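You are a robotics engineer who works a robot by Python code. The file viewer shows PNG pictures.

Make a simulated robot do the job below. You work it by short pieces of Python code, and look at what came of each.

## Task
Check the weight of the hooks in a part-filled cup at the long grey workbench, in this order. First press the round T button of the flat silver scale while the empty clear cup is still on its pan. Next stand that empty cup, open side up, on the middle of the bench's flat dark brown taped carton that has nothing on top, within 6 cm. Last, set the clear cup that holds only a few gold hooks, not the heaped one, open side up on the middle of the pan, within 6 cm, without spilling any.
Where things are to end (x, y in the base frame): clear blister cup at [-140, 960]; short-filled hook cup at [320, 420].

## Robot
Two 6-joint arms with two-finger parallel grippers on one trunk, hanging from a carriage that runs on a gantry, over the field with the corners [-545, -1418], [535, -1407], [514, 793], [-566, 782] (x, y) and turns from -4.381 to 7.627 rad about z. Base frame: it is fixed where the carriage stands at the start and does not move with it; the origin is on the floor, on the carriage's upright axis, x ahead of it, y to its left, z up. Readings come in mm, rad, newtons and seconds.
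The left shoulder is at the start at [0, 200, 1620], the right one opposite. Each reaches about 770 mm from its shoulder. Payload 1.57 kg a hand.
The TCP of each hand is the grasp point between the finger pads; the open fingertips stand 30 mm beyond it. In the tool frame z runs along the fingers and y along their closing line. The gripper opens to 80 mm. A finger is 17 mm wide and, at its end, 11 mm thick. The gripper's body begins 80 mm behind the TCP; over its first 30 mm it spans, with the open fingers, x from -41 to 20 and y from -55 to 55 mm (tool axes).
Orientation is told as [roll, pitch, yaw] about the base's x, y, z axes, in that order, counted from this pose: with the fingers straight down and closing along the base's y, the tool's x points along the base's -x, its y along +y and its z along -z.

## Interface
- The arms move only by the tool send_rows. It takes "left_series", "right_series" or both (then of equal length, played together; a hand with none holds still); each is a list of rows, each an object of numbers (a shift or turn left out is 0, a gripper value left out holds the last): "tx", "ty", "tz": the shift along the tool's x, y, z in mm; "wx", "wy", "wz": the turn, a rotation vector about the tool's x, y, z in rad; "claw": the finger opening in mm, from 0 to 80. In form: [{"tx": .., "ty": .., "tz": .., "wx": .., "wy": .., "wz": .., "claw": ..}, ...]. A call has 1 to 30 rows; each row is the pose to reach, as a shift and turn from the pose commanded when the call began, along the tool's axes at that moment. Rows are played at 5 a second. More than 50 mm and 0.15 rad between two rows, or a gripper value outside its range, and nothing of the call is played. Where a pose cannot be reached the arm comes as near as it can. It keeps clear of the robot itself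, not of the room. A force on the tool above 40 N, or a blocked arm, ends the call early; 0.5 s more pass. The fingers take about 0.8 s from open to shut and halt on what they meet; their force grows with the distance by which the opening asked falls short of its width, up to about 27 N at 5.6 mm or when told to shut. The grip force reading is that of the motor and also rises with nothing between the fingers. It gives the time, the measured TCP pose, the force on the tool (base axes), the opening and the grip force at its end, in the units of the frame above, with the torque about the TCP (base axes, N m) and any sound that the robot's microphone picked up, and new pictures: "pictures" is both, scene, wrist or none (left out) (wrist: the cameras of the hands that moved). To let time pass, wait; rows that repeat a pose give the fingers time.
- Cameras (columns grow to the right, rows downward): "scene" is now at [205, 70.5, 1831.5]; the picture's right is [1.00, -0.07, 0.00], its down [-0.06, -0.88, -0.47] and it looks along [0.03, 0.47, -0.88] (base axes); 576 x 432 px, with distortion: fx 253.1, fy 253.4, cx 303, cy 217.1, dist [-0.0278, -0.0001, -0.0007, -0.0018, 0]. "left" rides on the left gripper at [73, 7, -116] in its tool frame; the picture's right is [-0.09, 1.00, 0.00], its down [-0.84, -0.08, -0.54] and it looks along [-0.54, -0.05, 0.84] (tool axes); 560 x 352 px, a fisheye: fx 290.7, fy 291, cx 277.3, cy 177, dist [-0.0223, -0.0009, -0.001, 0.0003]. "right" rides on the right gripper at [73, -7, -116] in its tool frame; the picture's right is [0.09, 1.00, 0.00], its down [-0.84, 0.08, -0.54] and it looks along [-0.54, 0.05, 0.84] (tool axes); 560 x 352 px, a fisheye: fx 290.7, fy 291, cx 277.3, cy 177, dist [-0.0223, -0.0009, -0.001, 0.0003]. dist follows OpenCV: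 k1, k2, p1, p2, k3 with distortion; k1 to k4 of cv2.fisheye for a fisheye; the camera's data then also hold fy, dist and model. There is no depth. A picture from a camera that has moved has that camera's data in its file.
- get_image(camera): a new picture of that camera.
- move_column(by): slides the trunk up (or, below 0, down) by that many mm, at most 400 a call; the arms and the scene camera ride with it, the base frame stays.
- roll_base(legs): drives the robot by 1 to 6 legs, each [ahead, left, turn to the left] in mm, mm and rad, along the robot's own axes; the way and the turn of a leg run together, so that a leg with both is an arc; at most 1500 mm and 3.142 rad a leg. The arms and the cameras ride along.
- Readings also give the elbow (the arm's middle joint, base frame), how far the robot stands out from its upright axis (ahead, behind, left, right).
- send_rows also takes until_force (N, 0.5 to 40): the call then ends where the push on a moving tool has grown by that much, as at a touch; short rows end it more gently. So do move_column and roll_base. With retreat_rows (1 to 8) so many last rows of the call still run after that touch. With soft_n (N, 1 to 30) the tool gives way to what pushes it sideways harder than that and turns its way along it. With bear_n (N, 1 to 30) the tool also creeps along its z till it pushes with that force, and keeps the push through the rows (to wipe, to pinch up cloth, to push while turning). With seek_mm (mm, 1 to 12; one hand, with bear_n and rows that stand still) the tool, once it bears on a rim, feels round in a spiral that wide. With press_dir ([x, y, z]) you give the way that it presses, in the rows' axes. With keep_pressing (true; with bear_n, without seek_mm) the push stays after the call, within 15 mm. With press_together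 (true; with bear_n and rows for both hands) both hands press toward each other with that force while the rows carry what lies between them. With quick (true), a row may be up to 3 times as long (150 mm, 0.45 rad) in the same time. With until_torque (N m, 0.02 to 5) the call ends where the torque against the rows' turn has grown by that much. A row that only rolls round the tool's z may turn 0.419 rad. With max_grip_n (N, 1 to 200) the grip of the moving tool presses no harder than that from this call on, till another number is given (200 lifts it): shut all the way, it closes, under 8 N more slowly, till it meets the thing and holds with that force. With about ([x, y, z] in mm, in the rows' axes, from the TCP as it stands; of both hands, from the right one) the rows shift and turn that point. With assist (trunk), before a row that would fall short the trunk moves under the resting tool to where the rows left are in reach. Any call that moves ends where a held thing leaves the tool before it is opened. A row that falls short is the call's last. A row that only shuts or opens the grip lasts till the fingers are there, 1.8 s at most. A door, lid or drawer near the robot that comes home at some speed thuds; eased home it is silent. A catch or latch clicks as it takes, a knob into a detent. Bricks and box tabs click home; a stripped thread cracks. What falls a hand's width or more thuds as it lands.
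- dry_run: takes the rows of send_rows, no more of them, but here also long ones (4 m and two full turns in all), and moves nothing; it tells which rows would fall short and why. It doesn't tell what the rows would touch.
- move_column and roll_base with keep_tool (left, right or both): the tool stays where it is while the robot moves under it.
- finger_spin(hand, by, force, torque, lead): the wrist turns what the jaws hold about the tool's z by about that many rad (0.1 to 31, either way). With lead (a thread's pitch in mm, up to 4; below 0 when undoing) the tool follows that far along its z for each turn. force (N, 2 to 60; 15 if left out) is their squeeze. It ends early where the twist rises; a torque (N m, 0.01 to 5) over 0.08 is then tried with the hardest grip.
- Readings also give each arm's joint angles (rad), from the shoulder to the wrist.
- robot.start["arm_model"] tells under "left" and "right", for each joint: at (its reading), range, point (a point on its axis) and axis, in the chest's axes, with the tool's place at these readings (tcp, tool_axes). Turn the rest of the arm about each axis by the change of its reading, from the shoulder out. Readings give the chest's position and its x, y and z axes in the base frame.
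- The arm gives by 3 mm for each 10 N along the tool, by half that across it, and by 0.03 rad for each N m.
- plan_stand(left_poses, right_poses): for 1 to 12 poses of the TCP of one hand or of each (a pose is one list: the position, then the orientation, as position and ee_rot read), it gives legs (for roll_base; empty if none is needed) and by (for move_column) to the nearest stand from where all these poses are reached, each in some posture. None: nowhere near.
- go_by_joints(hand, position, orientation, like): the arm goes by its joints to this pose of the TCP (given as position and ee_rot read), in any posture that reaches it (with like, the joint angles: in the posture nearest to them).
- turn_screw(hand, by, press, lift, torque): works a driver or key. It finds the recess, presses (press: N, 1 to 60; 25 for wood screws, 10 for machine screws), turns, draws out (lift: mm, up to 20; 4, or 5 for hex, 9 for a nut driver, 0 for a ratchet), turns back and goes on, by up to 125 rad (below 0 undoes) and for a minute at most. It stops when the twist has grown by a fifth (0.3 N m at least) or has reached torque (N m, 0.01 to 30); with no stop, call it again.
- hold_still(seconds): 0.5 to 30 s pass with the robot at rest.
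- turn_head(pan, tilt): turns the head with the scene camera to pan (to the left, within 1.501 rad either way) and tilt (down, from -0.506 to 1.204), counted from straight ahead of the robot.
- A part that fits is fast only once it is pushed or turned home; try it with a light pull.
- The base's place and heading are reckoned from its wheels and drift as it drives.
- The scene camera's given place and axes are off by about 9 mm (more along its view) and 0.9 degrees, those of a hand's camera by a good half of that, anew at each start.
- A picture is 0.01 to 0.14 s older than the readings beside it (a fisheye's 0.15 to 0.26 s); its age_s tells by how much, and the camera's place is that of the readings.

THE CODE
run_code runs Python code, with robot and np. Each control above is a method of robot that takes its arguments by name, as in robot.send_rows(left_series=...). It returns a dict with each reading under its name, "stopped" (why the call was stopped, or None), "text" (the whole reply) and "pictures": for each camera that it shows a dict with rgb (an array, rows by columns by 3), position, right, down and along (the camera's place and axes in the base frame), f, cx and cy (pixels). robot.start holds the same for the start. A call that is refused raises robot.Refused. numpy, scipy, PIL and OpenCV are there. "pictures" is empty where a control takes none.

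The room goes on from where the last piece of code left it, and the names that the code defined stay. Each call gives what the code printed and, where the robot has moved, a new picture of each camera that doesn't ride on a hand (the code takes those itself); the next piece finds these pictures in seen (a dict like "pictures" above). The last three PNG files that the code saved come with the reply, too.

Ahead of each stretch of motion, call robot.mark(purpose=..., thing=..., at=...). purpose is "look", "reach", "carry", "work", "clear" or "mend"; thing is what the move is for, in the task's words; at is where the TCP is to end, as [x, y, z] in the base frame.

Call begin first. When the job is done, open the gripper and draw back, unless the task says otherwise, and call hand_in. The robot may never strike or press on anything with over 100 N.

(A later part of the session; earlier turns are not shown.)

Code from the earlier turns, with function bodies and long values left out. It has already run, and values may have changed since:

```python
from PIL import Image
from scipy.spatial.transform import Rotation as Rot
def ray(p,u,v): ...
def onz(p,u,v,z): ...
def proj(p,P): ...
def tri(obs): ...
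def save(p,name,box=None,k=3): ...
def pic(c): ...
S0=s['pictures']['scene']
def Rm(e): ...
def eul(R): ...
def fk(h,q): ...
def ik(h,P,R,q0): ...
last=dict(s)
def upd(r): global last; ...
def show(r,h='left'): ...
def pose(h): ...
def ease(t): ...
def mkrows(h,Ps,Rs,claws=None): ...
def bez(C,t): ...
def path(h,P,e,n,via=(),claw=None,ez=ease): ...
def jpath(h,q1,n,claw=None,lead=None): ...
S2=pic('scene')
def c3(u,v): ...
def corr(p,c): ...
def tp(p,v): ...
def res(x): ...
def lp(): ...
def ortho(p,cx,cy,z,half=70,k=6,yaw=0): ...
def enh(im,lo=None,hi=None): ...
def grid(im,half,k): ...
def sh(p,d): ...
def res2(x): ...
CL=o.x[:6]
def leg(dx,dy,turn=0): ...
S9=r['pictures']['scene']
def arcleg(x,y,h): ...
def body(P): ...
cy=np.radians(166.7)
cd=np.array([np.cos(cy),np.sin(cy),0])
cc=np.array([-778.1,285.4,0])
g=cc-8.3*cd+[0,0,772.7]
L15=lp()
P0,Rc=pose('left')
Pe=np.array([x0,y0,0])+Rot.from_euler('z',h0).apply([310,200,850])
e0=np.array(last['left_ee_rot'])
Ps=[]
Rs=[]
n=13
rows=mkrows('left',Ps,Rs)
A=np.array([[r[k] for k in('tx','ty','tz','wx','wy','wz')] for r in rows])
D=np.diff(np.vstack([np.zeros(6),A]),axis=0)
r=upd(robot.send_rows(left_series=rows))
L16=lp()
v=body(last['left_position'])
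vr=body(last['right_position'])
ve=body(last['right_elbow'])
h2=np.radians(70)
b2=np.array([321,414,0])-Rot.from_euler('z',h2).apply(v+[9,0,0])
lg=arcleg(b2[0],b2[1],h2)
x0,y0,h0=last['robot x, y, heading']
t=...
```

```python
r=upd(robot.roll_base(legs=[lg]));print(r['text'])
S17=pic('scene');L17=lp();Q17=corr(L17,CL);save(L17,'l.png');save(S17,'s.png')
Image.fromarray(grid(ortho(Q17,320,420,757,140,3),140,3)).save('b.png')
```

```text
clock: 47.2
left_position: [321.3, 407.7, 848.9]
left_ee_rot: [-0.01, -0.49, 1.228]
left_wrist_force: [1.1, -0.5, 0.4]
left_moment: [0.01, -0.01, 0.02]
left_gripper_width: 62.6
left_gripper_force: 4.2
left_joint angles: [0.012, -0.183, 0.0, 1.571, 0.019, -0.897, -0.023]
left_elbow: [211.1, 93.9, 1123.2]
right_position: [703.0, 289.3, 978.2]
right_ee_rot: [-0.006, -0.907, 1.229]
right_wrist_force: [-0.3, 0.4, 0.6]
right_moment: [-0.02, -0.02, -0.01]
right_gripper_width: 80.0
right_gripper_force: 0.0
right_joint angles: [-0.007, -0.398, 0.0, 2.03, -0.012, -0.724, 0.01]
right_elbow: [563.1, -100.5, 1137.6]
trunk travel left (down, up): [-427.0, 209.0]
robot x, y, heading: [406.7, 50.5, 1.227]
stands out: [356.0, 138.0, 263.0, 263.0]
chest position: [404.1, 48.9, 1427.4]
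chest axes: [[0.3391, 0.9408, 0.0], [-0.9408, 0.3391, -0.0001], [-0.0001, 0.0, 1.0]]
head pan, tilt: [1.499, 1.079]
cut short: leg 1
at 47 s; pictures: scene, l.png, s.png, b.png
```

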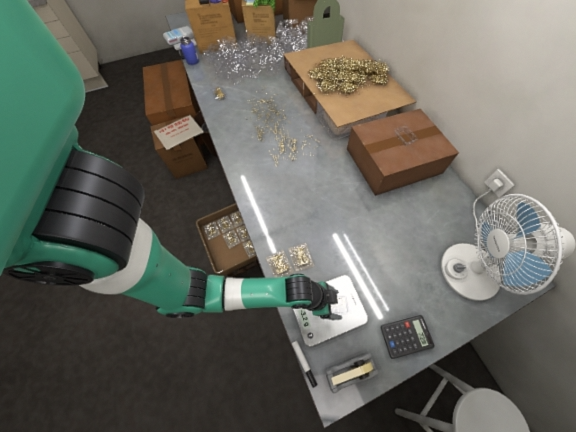

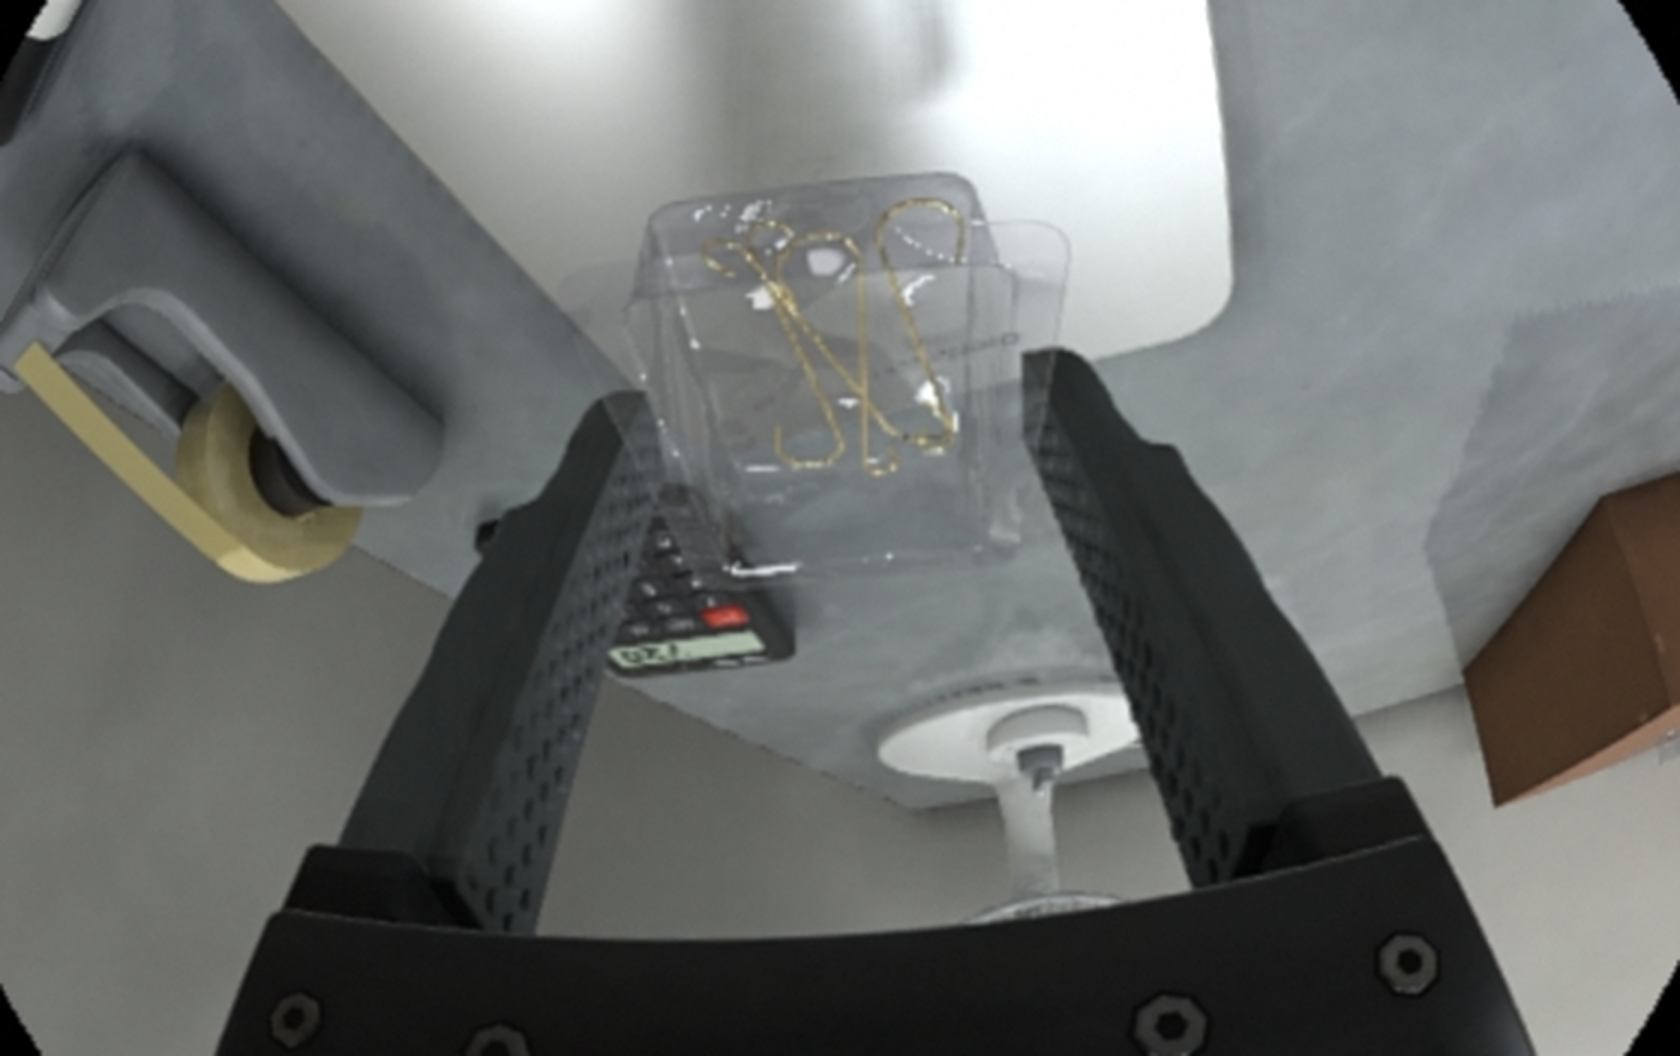

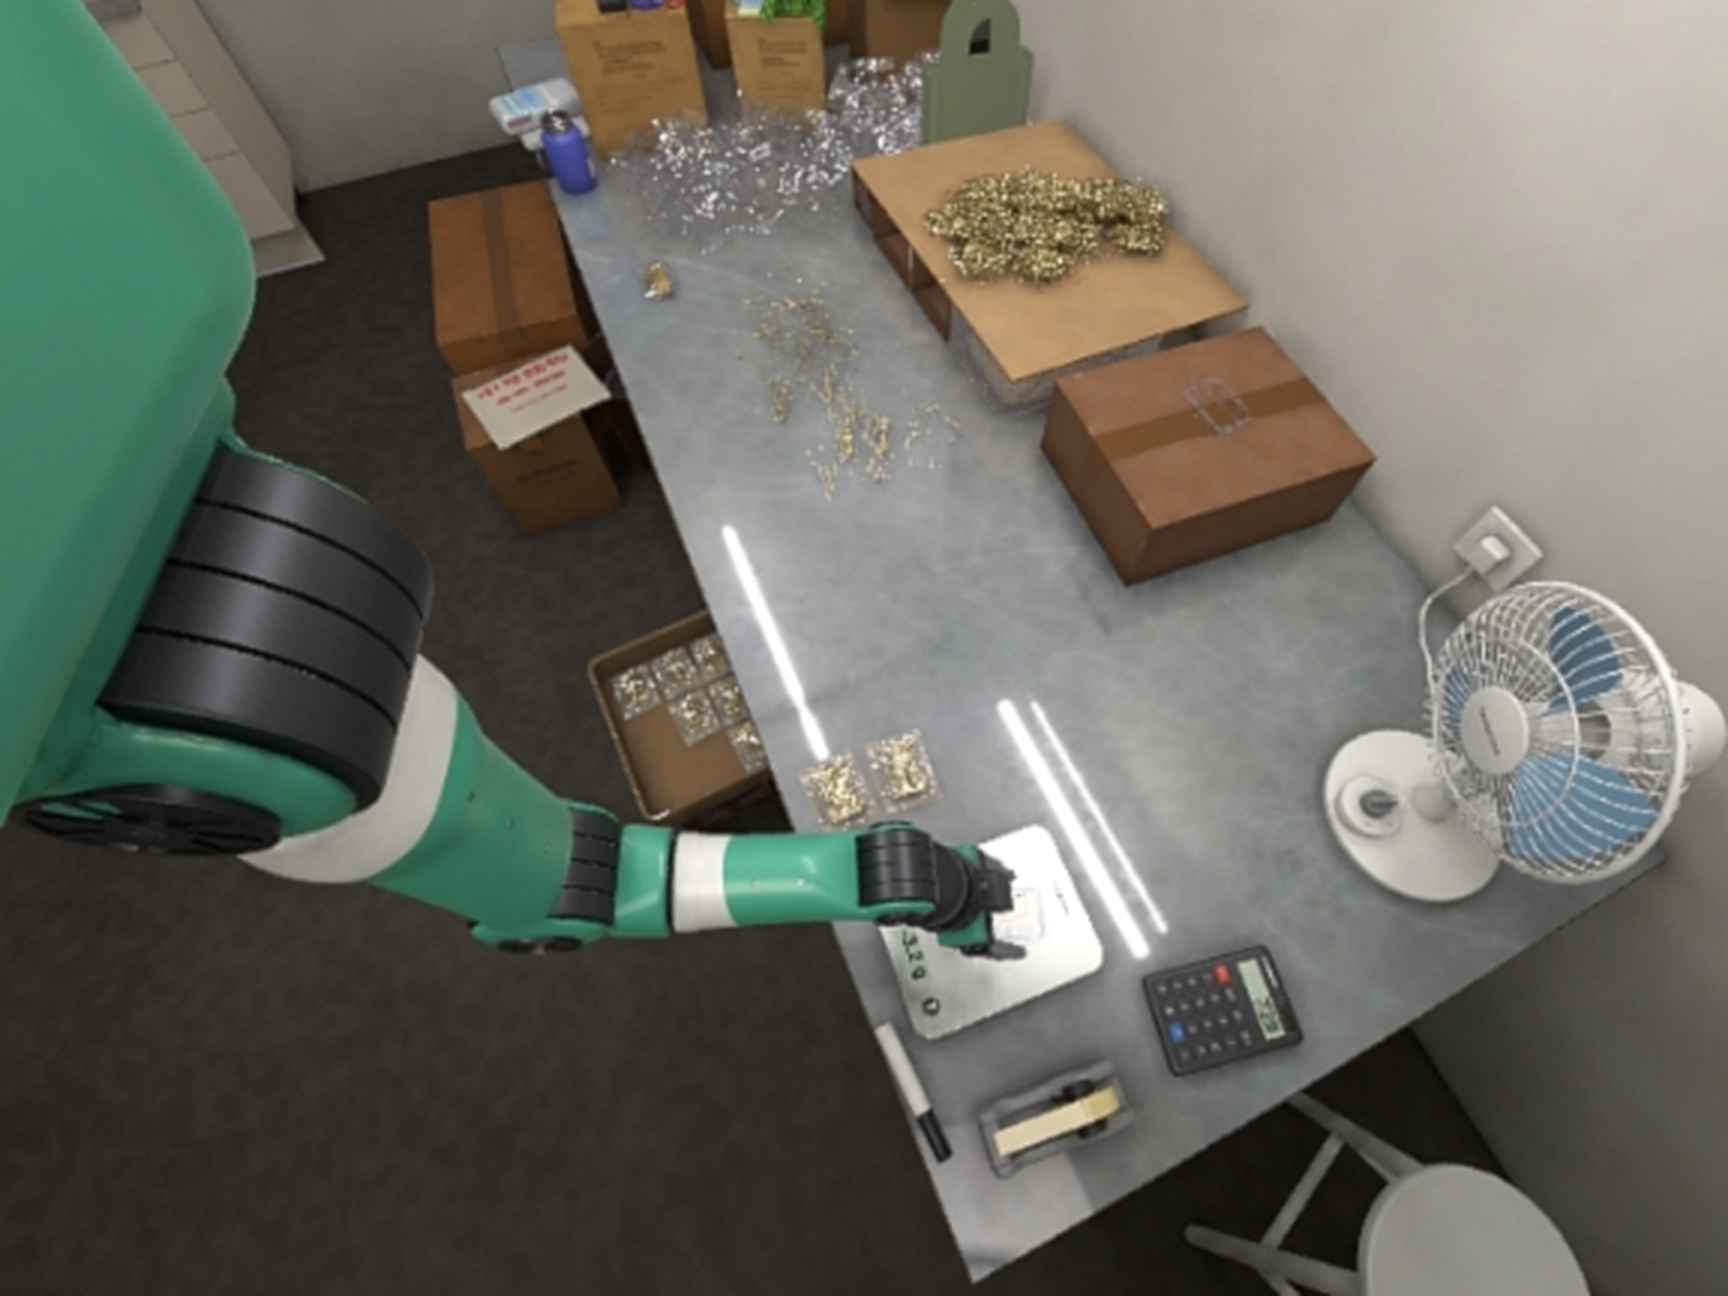

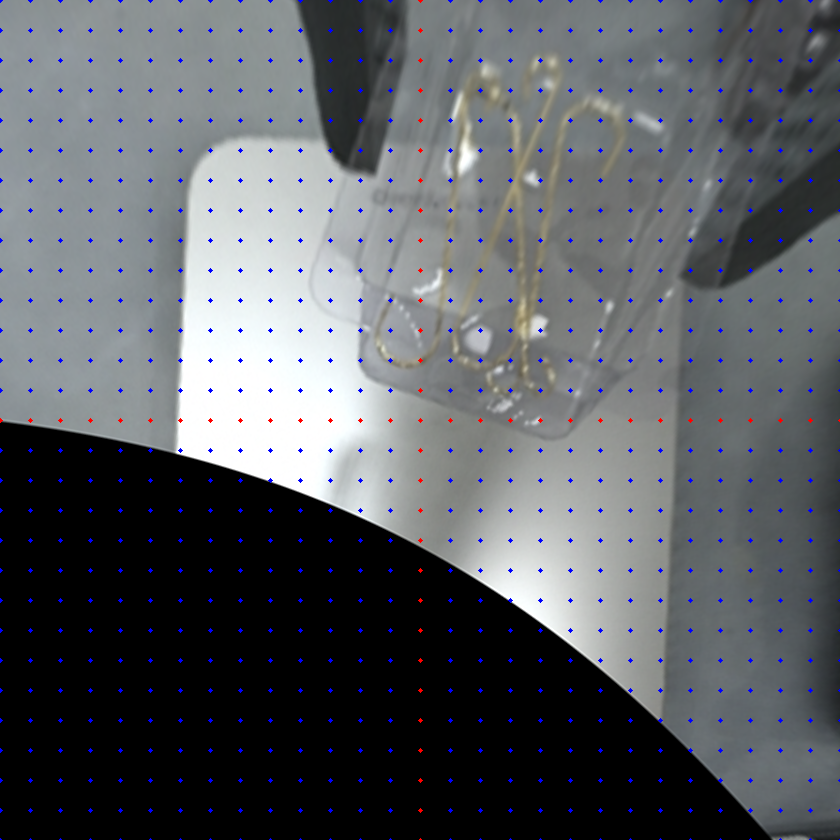

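```python
robot.mark(purpose='carry',thing='clear cup with a few gold hooks',at=[319.5,407,791])
r=upd(robot.send_rows(left_series=path('left',[319.5,407,796],[-.005,-.498,1.228],6)));show(r)
P0,Rc=pose('left')
rows=mkrows('left',[P0+[0,0,-1.3*(i+1)] for i in range(8)],[Rc]*8)
r=upd(robot.send_rows(left_series=rows,until_force=1.5));show(r)
L18=lp();save(L18,'l.png');S18=pic('scene');save(S18,'s.png',(280,260,380,360),9)
```

```text
{'stopped': None, 'clock': 48.9, 'left_position': [319.6, 407.5, 795.7], 'left_ee_rot': [-0.01, -0.499, 1.226], 'left_wrist_force': [0.9, -0.1, -0.1], 'left_gripper_width': 62.6, 'left_gripper_force': 4.1, 'left_joint angles': [0.023, -0.108, 0.0, 1.246, 0.035, -0.639, -0.047], 'chest position': [404.3, 48.7, 1427.4], 'robot x, y, heading': [406.8, 50.3, 1.227]}
{'stopped': "stopped in row 7 (left hand): the force on the tool changed by as much as was asked; the commanded pose now lies on the row's line, as far along as the tool got", 'clock': 50.7, 'left_position': [319.1, 407.0, 791.1], 'left_ee_rot': [-0.01, -0.499, 1.226], 'left_wrist_force': [0.3, 1.3, -0.4], 'left_gripper_width': 62.6, 'left_gripper_force': 4.5, 'left_joint angles': [0.021, -0.096, 0.0, 1.208, 0.035, -0.613, -0.047], 'chest position': [404.2, 48.7, 1427.4], 'robot x, y, heading': [406.8, 50.3, 1.227]}
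at 51 s; pictures: scene, l.png, s.png
```

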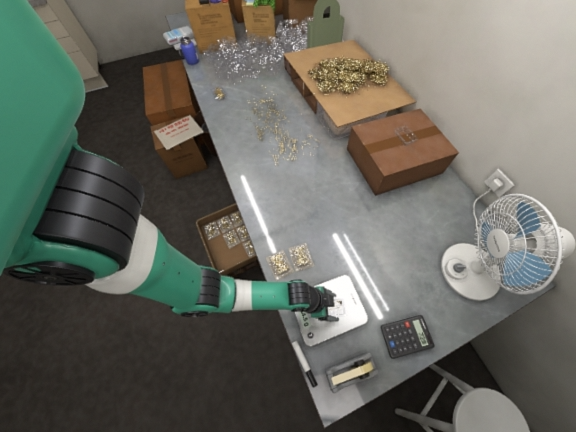

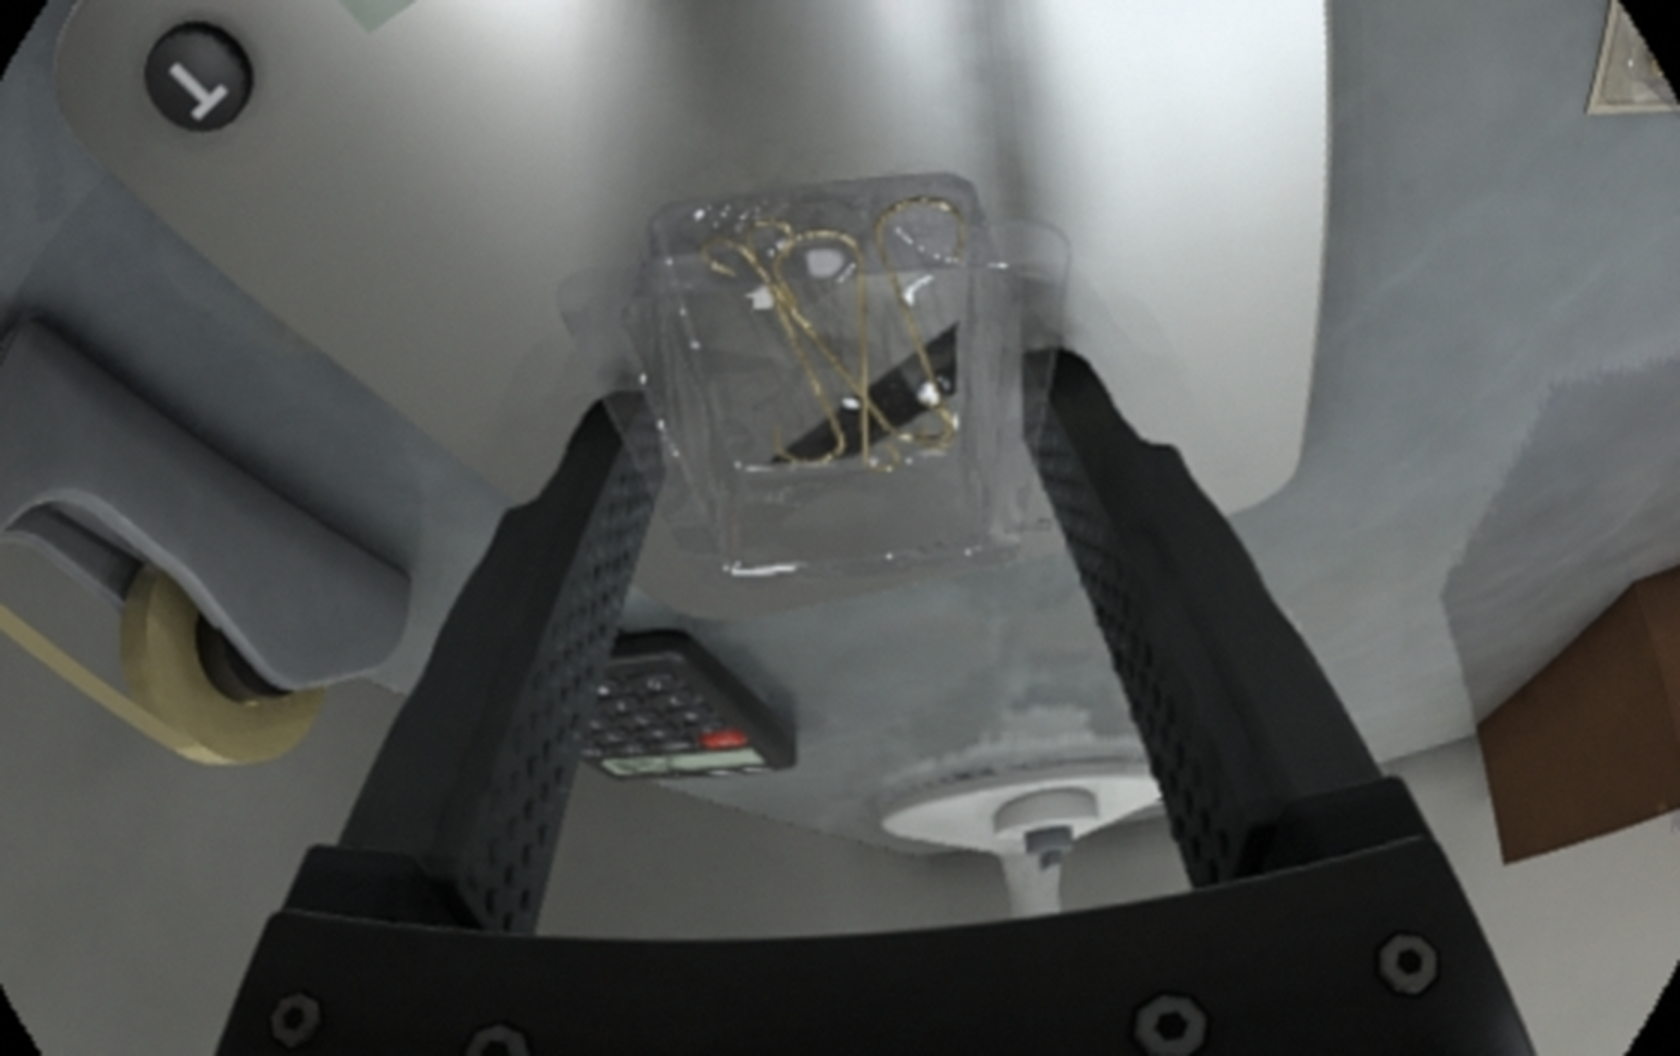

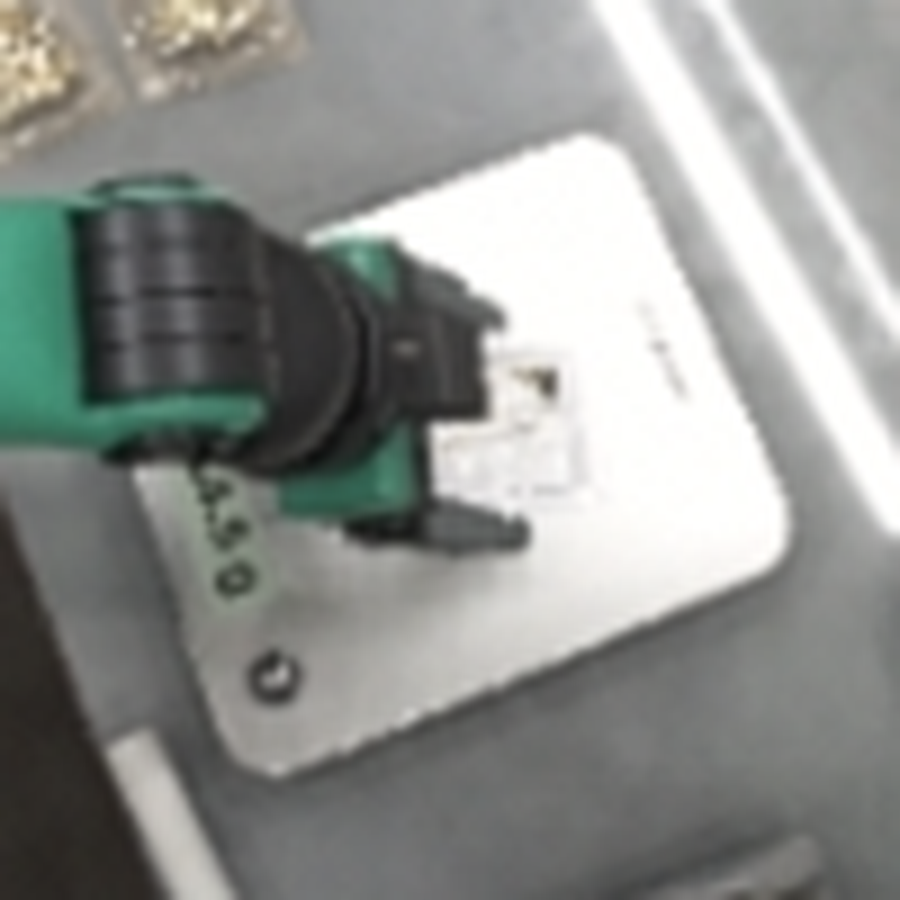

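```python
P0,Rc=pose('left');d=np.array([np.cos(1.227),np.sin(1.227),0])
Pe=P0-75*d+[0,0,120]
Ps=[];Rs=[];n=8
for i in range(n):
    t=ease((i+1)/n);P=bez([P0,P0-14*d+[0,0,55],Pe],t);Ps.append(P);Rs.append(Rm([-.008,-.499-.25*t*t,1.226]))
rows=[dict(tx=0.,ty=0.,tz=0.,wx=0.,wy=0.,wz=0.,claw=80.)]+mkrows('left',Ps,Rs,[80]*n)
t=robot.dry_run(left_series=rows)['text'];print(t);assert 'every row' in t
robot.mark(purpose='clear',thing='clear cup with a few gold hooks',at=[float(x) for x in Pe])
r=upd(robot.send_rows(left_series=rows));show(r);print(r['text'][-120:])
L19=lp();Q19=corr(L19,CL);save(L19,'l.png');S19=pic('scene');save(S19,'s.png')
Image.fromarray(grid(ortho(Q19,320,420,776.5,130,4),130,4)).save('b.png')
```

```text
every row is in reach
{'stopped': None, 'clock': 53.2, 'left_position': [294.8, 335.7, 911.8], 'left_ee_rot': [-0.003, -0.75, 1.226], 'left_wrist_force': [0.6, -0.8, -0.7], 'left_gripper_width': 79.6, 'left_gripper_force': 0.1, 'left_joint angles': [0.028, -0.597, 0.0, 1.955, 0.038, -0.609, -0.051], 'chest position': [404.2, 48.7, 1427.4], 'robot x, y, heading': [406.8, 50.3, 1.227]}
8.7, 1427.4]
chest axes: [[0.3393, 0.9407, 0.0], [-0.9407, 0.3393, 0.0], [0.0, 0.0, 1.0]]
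head pan, tilt: [1.499, 1.079]
at 53 s; pictures: scene, l.png, s.png, b.png
```

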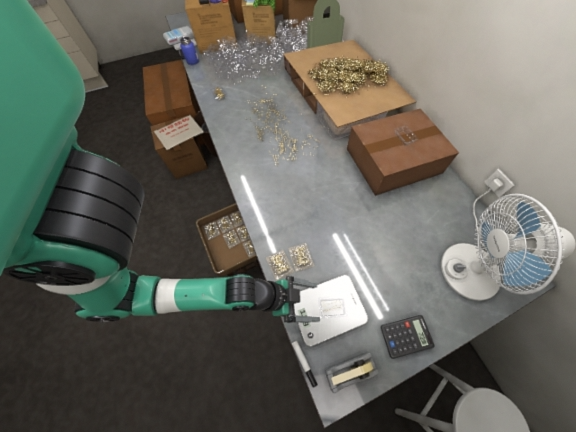

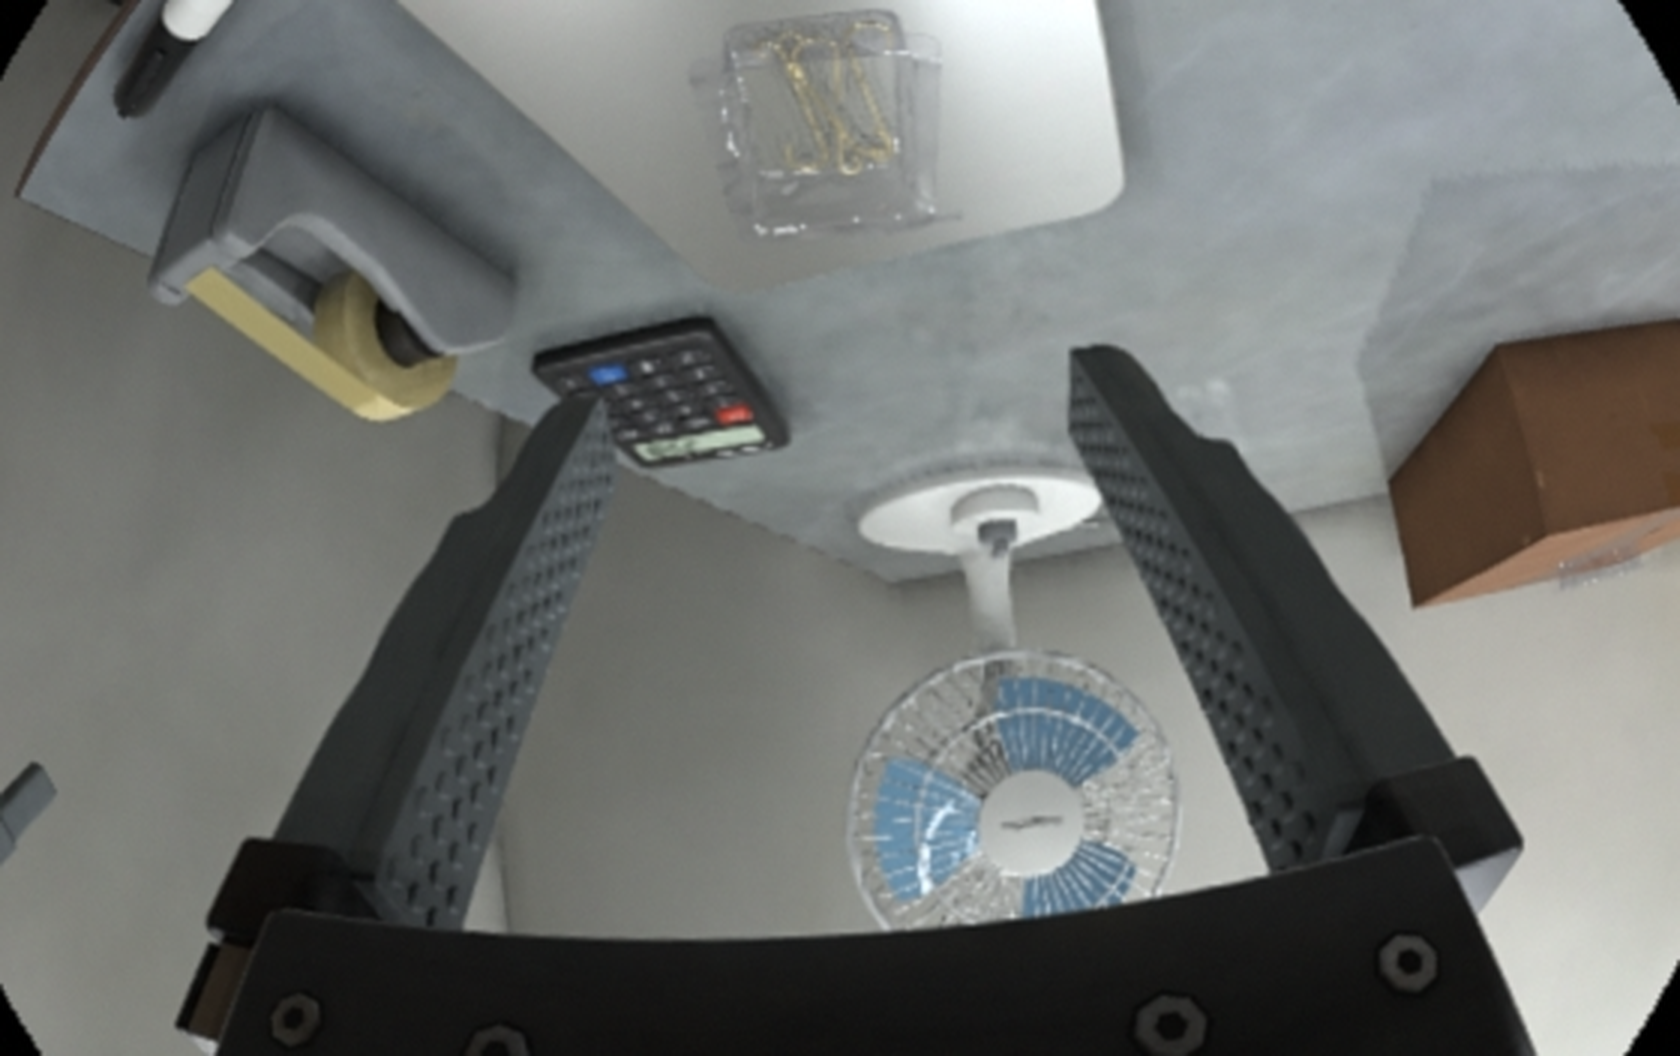

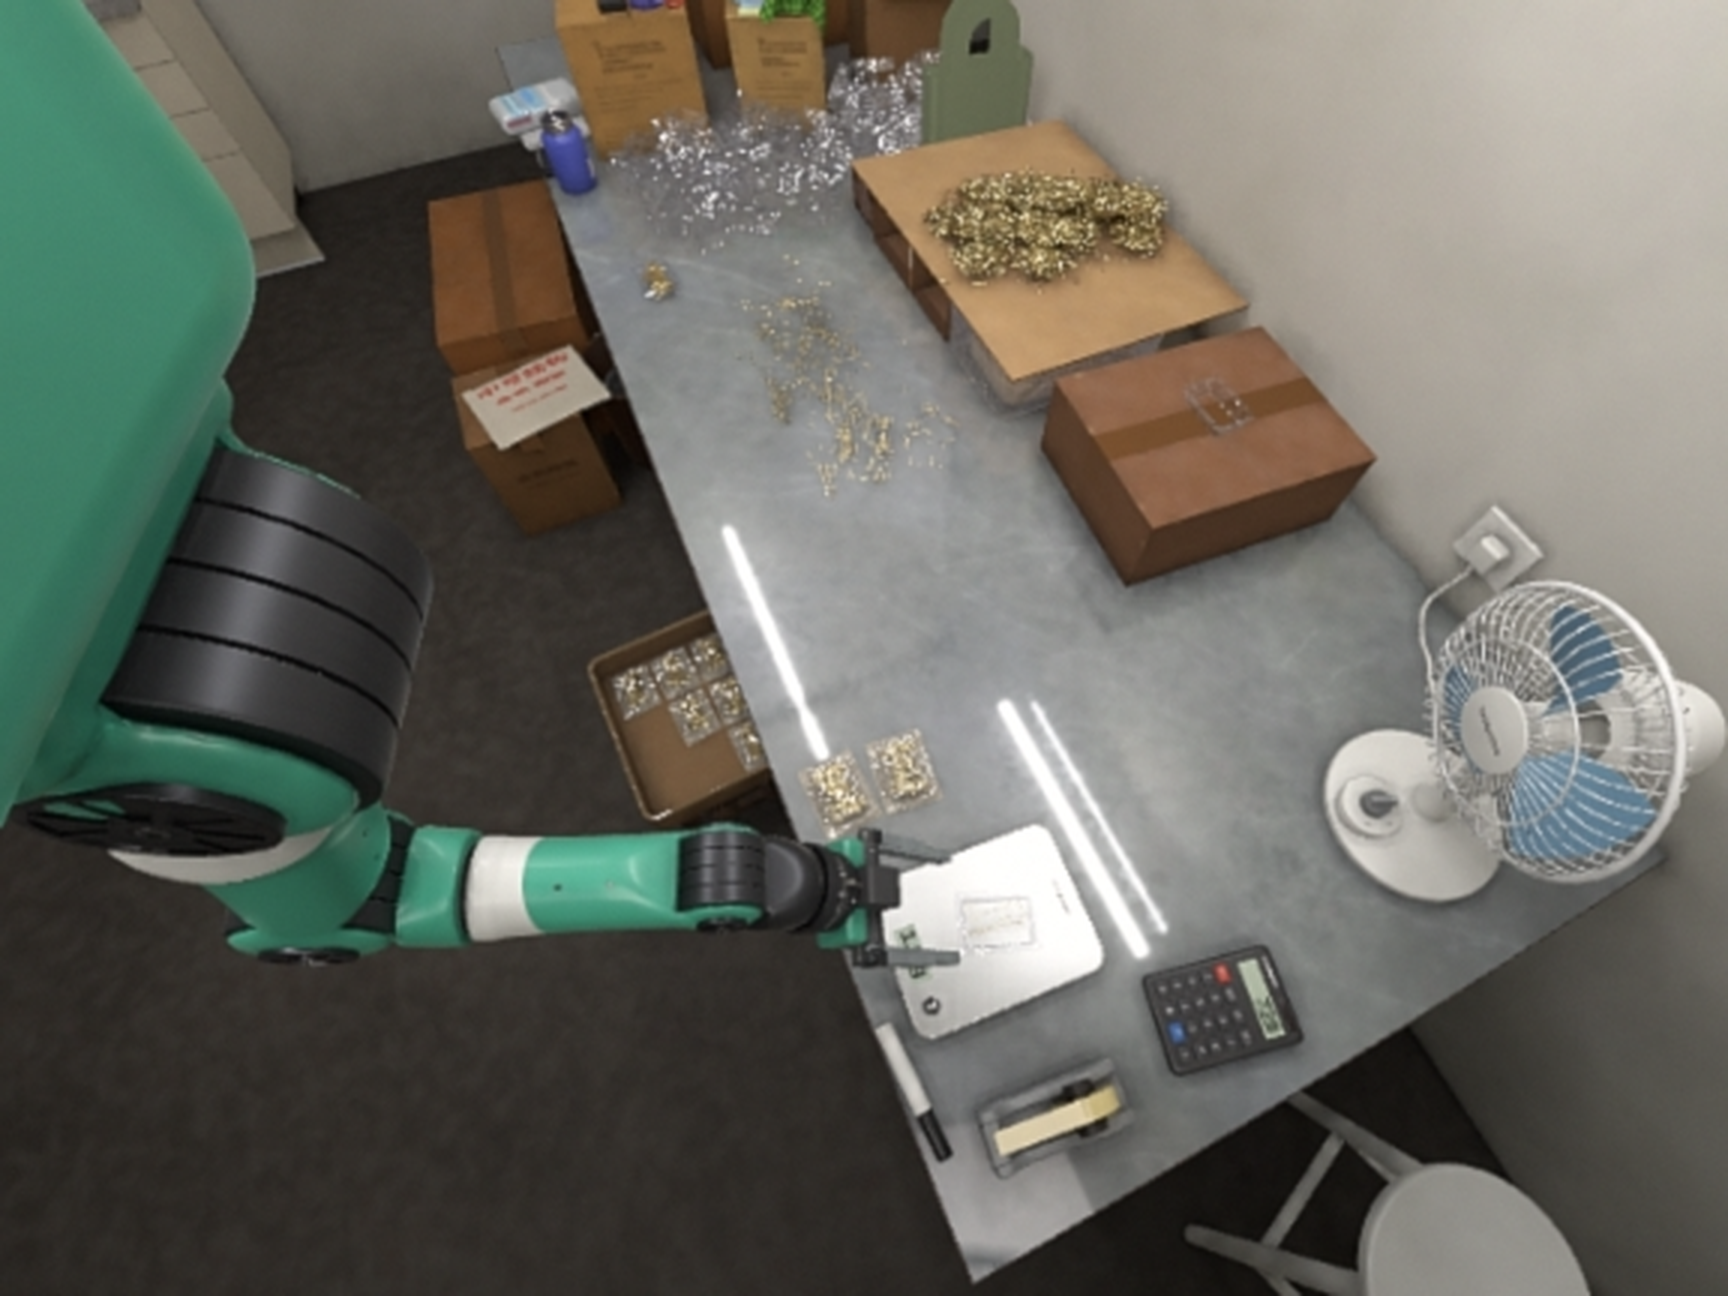

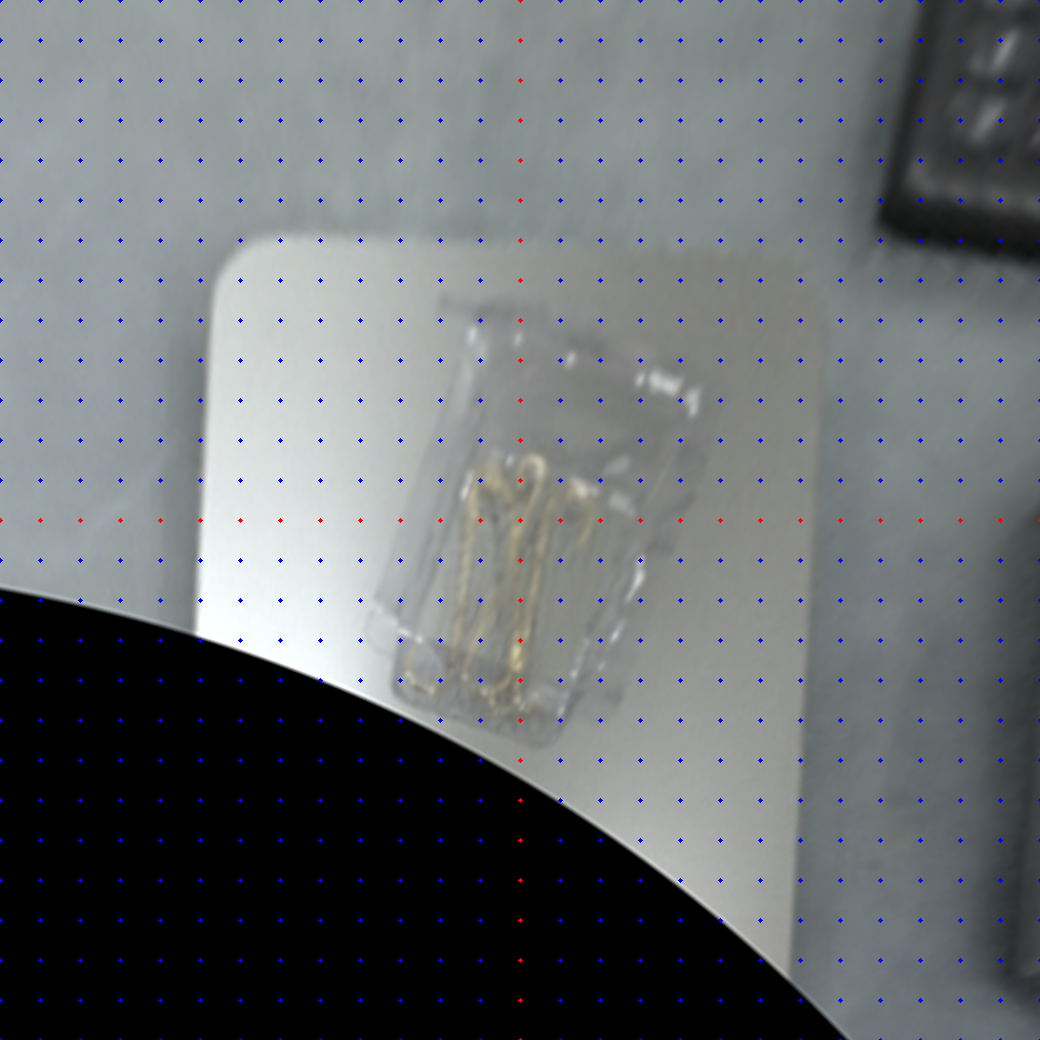

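```python
S20=pic('scene');save(S20,'s.png',(285,275,375,350),12)
R20=pic('right');save(R20,'r.png')
cor=[onz(S20,*c3(*p),886) for p in ((1056,380),(1150,529),(1376,459),(1262,327))]
print('carton middle',np.mean(cor,0),'cup',onz(S20,*c3(1217,405),900))
cor=[onz(S20,*c3(*p),768) for p in ((1040,820),(1107,962),(925,1043))]
print('scale middle',(cor[0]+cor[2])/2,'cup',onz(S20,*c3(997,922),785))
```

```text
carton middle [-124.053  950.994  886.   ] cup [-131.943  959.425  900.   ]
scale middle [324.443 394.705 768.   ] cup [328.388 403.942 785.   ]
at 53 s; pictures: s.png, r.png
```

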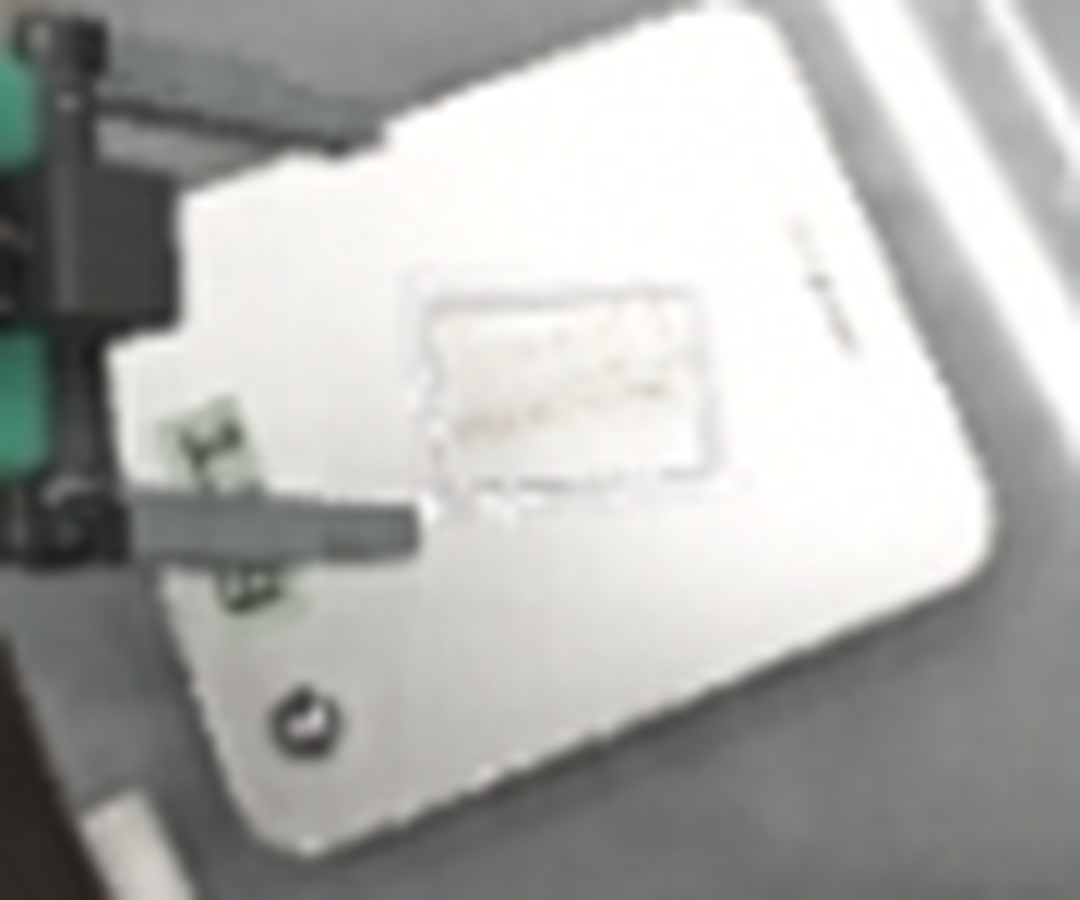

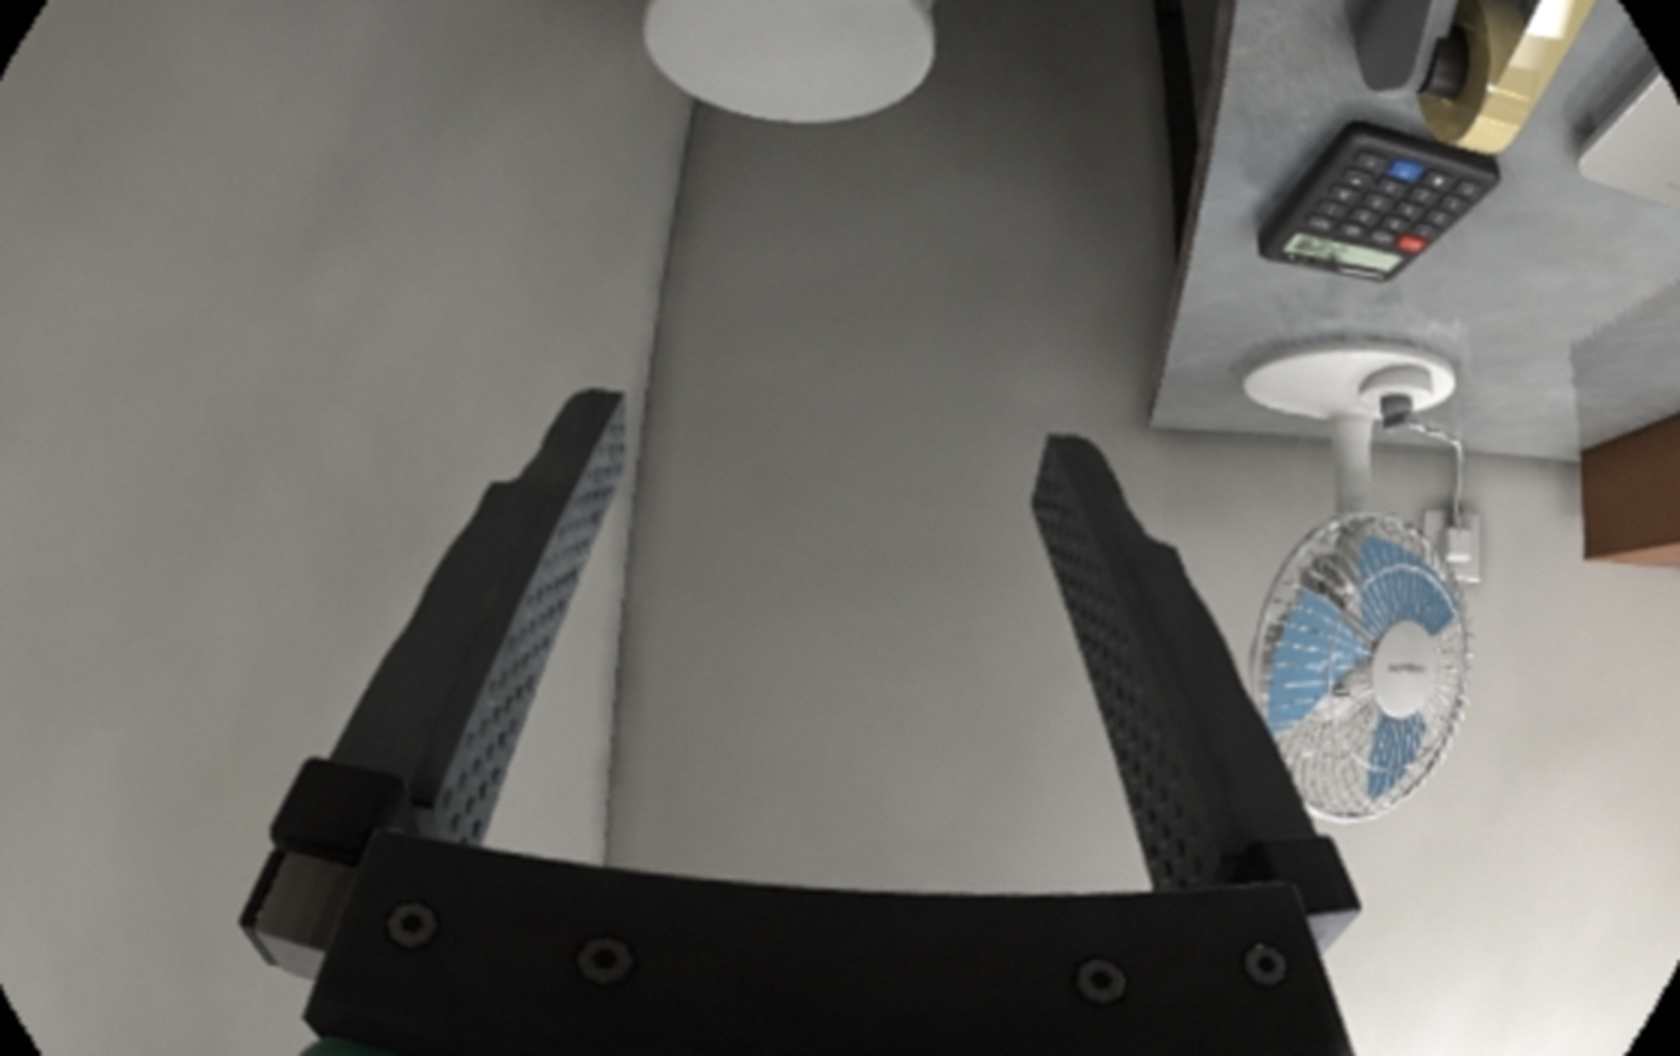

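Request:
hand_in()

```text
Handed in.
```

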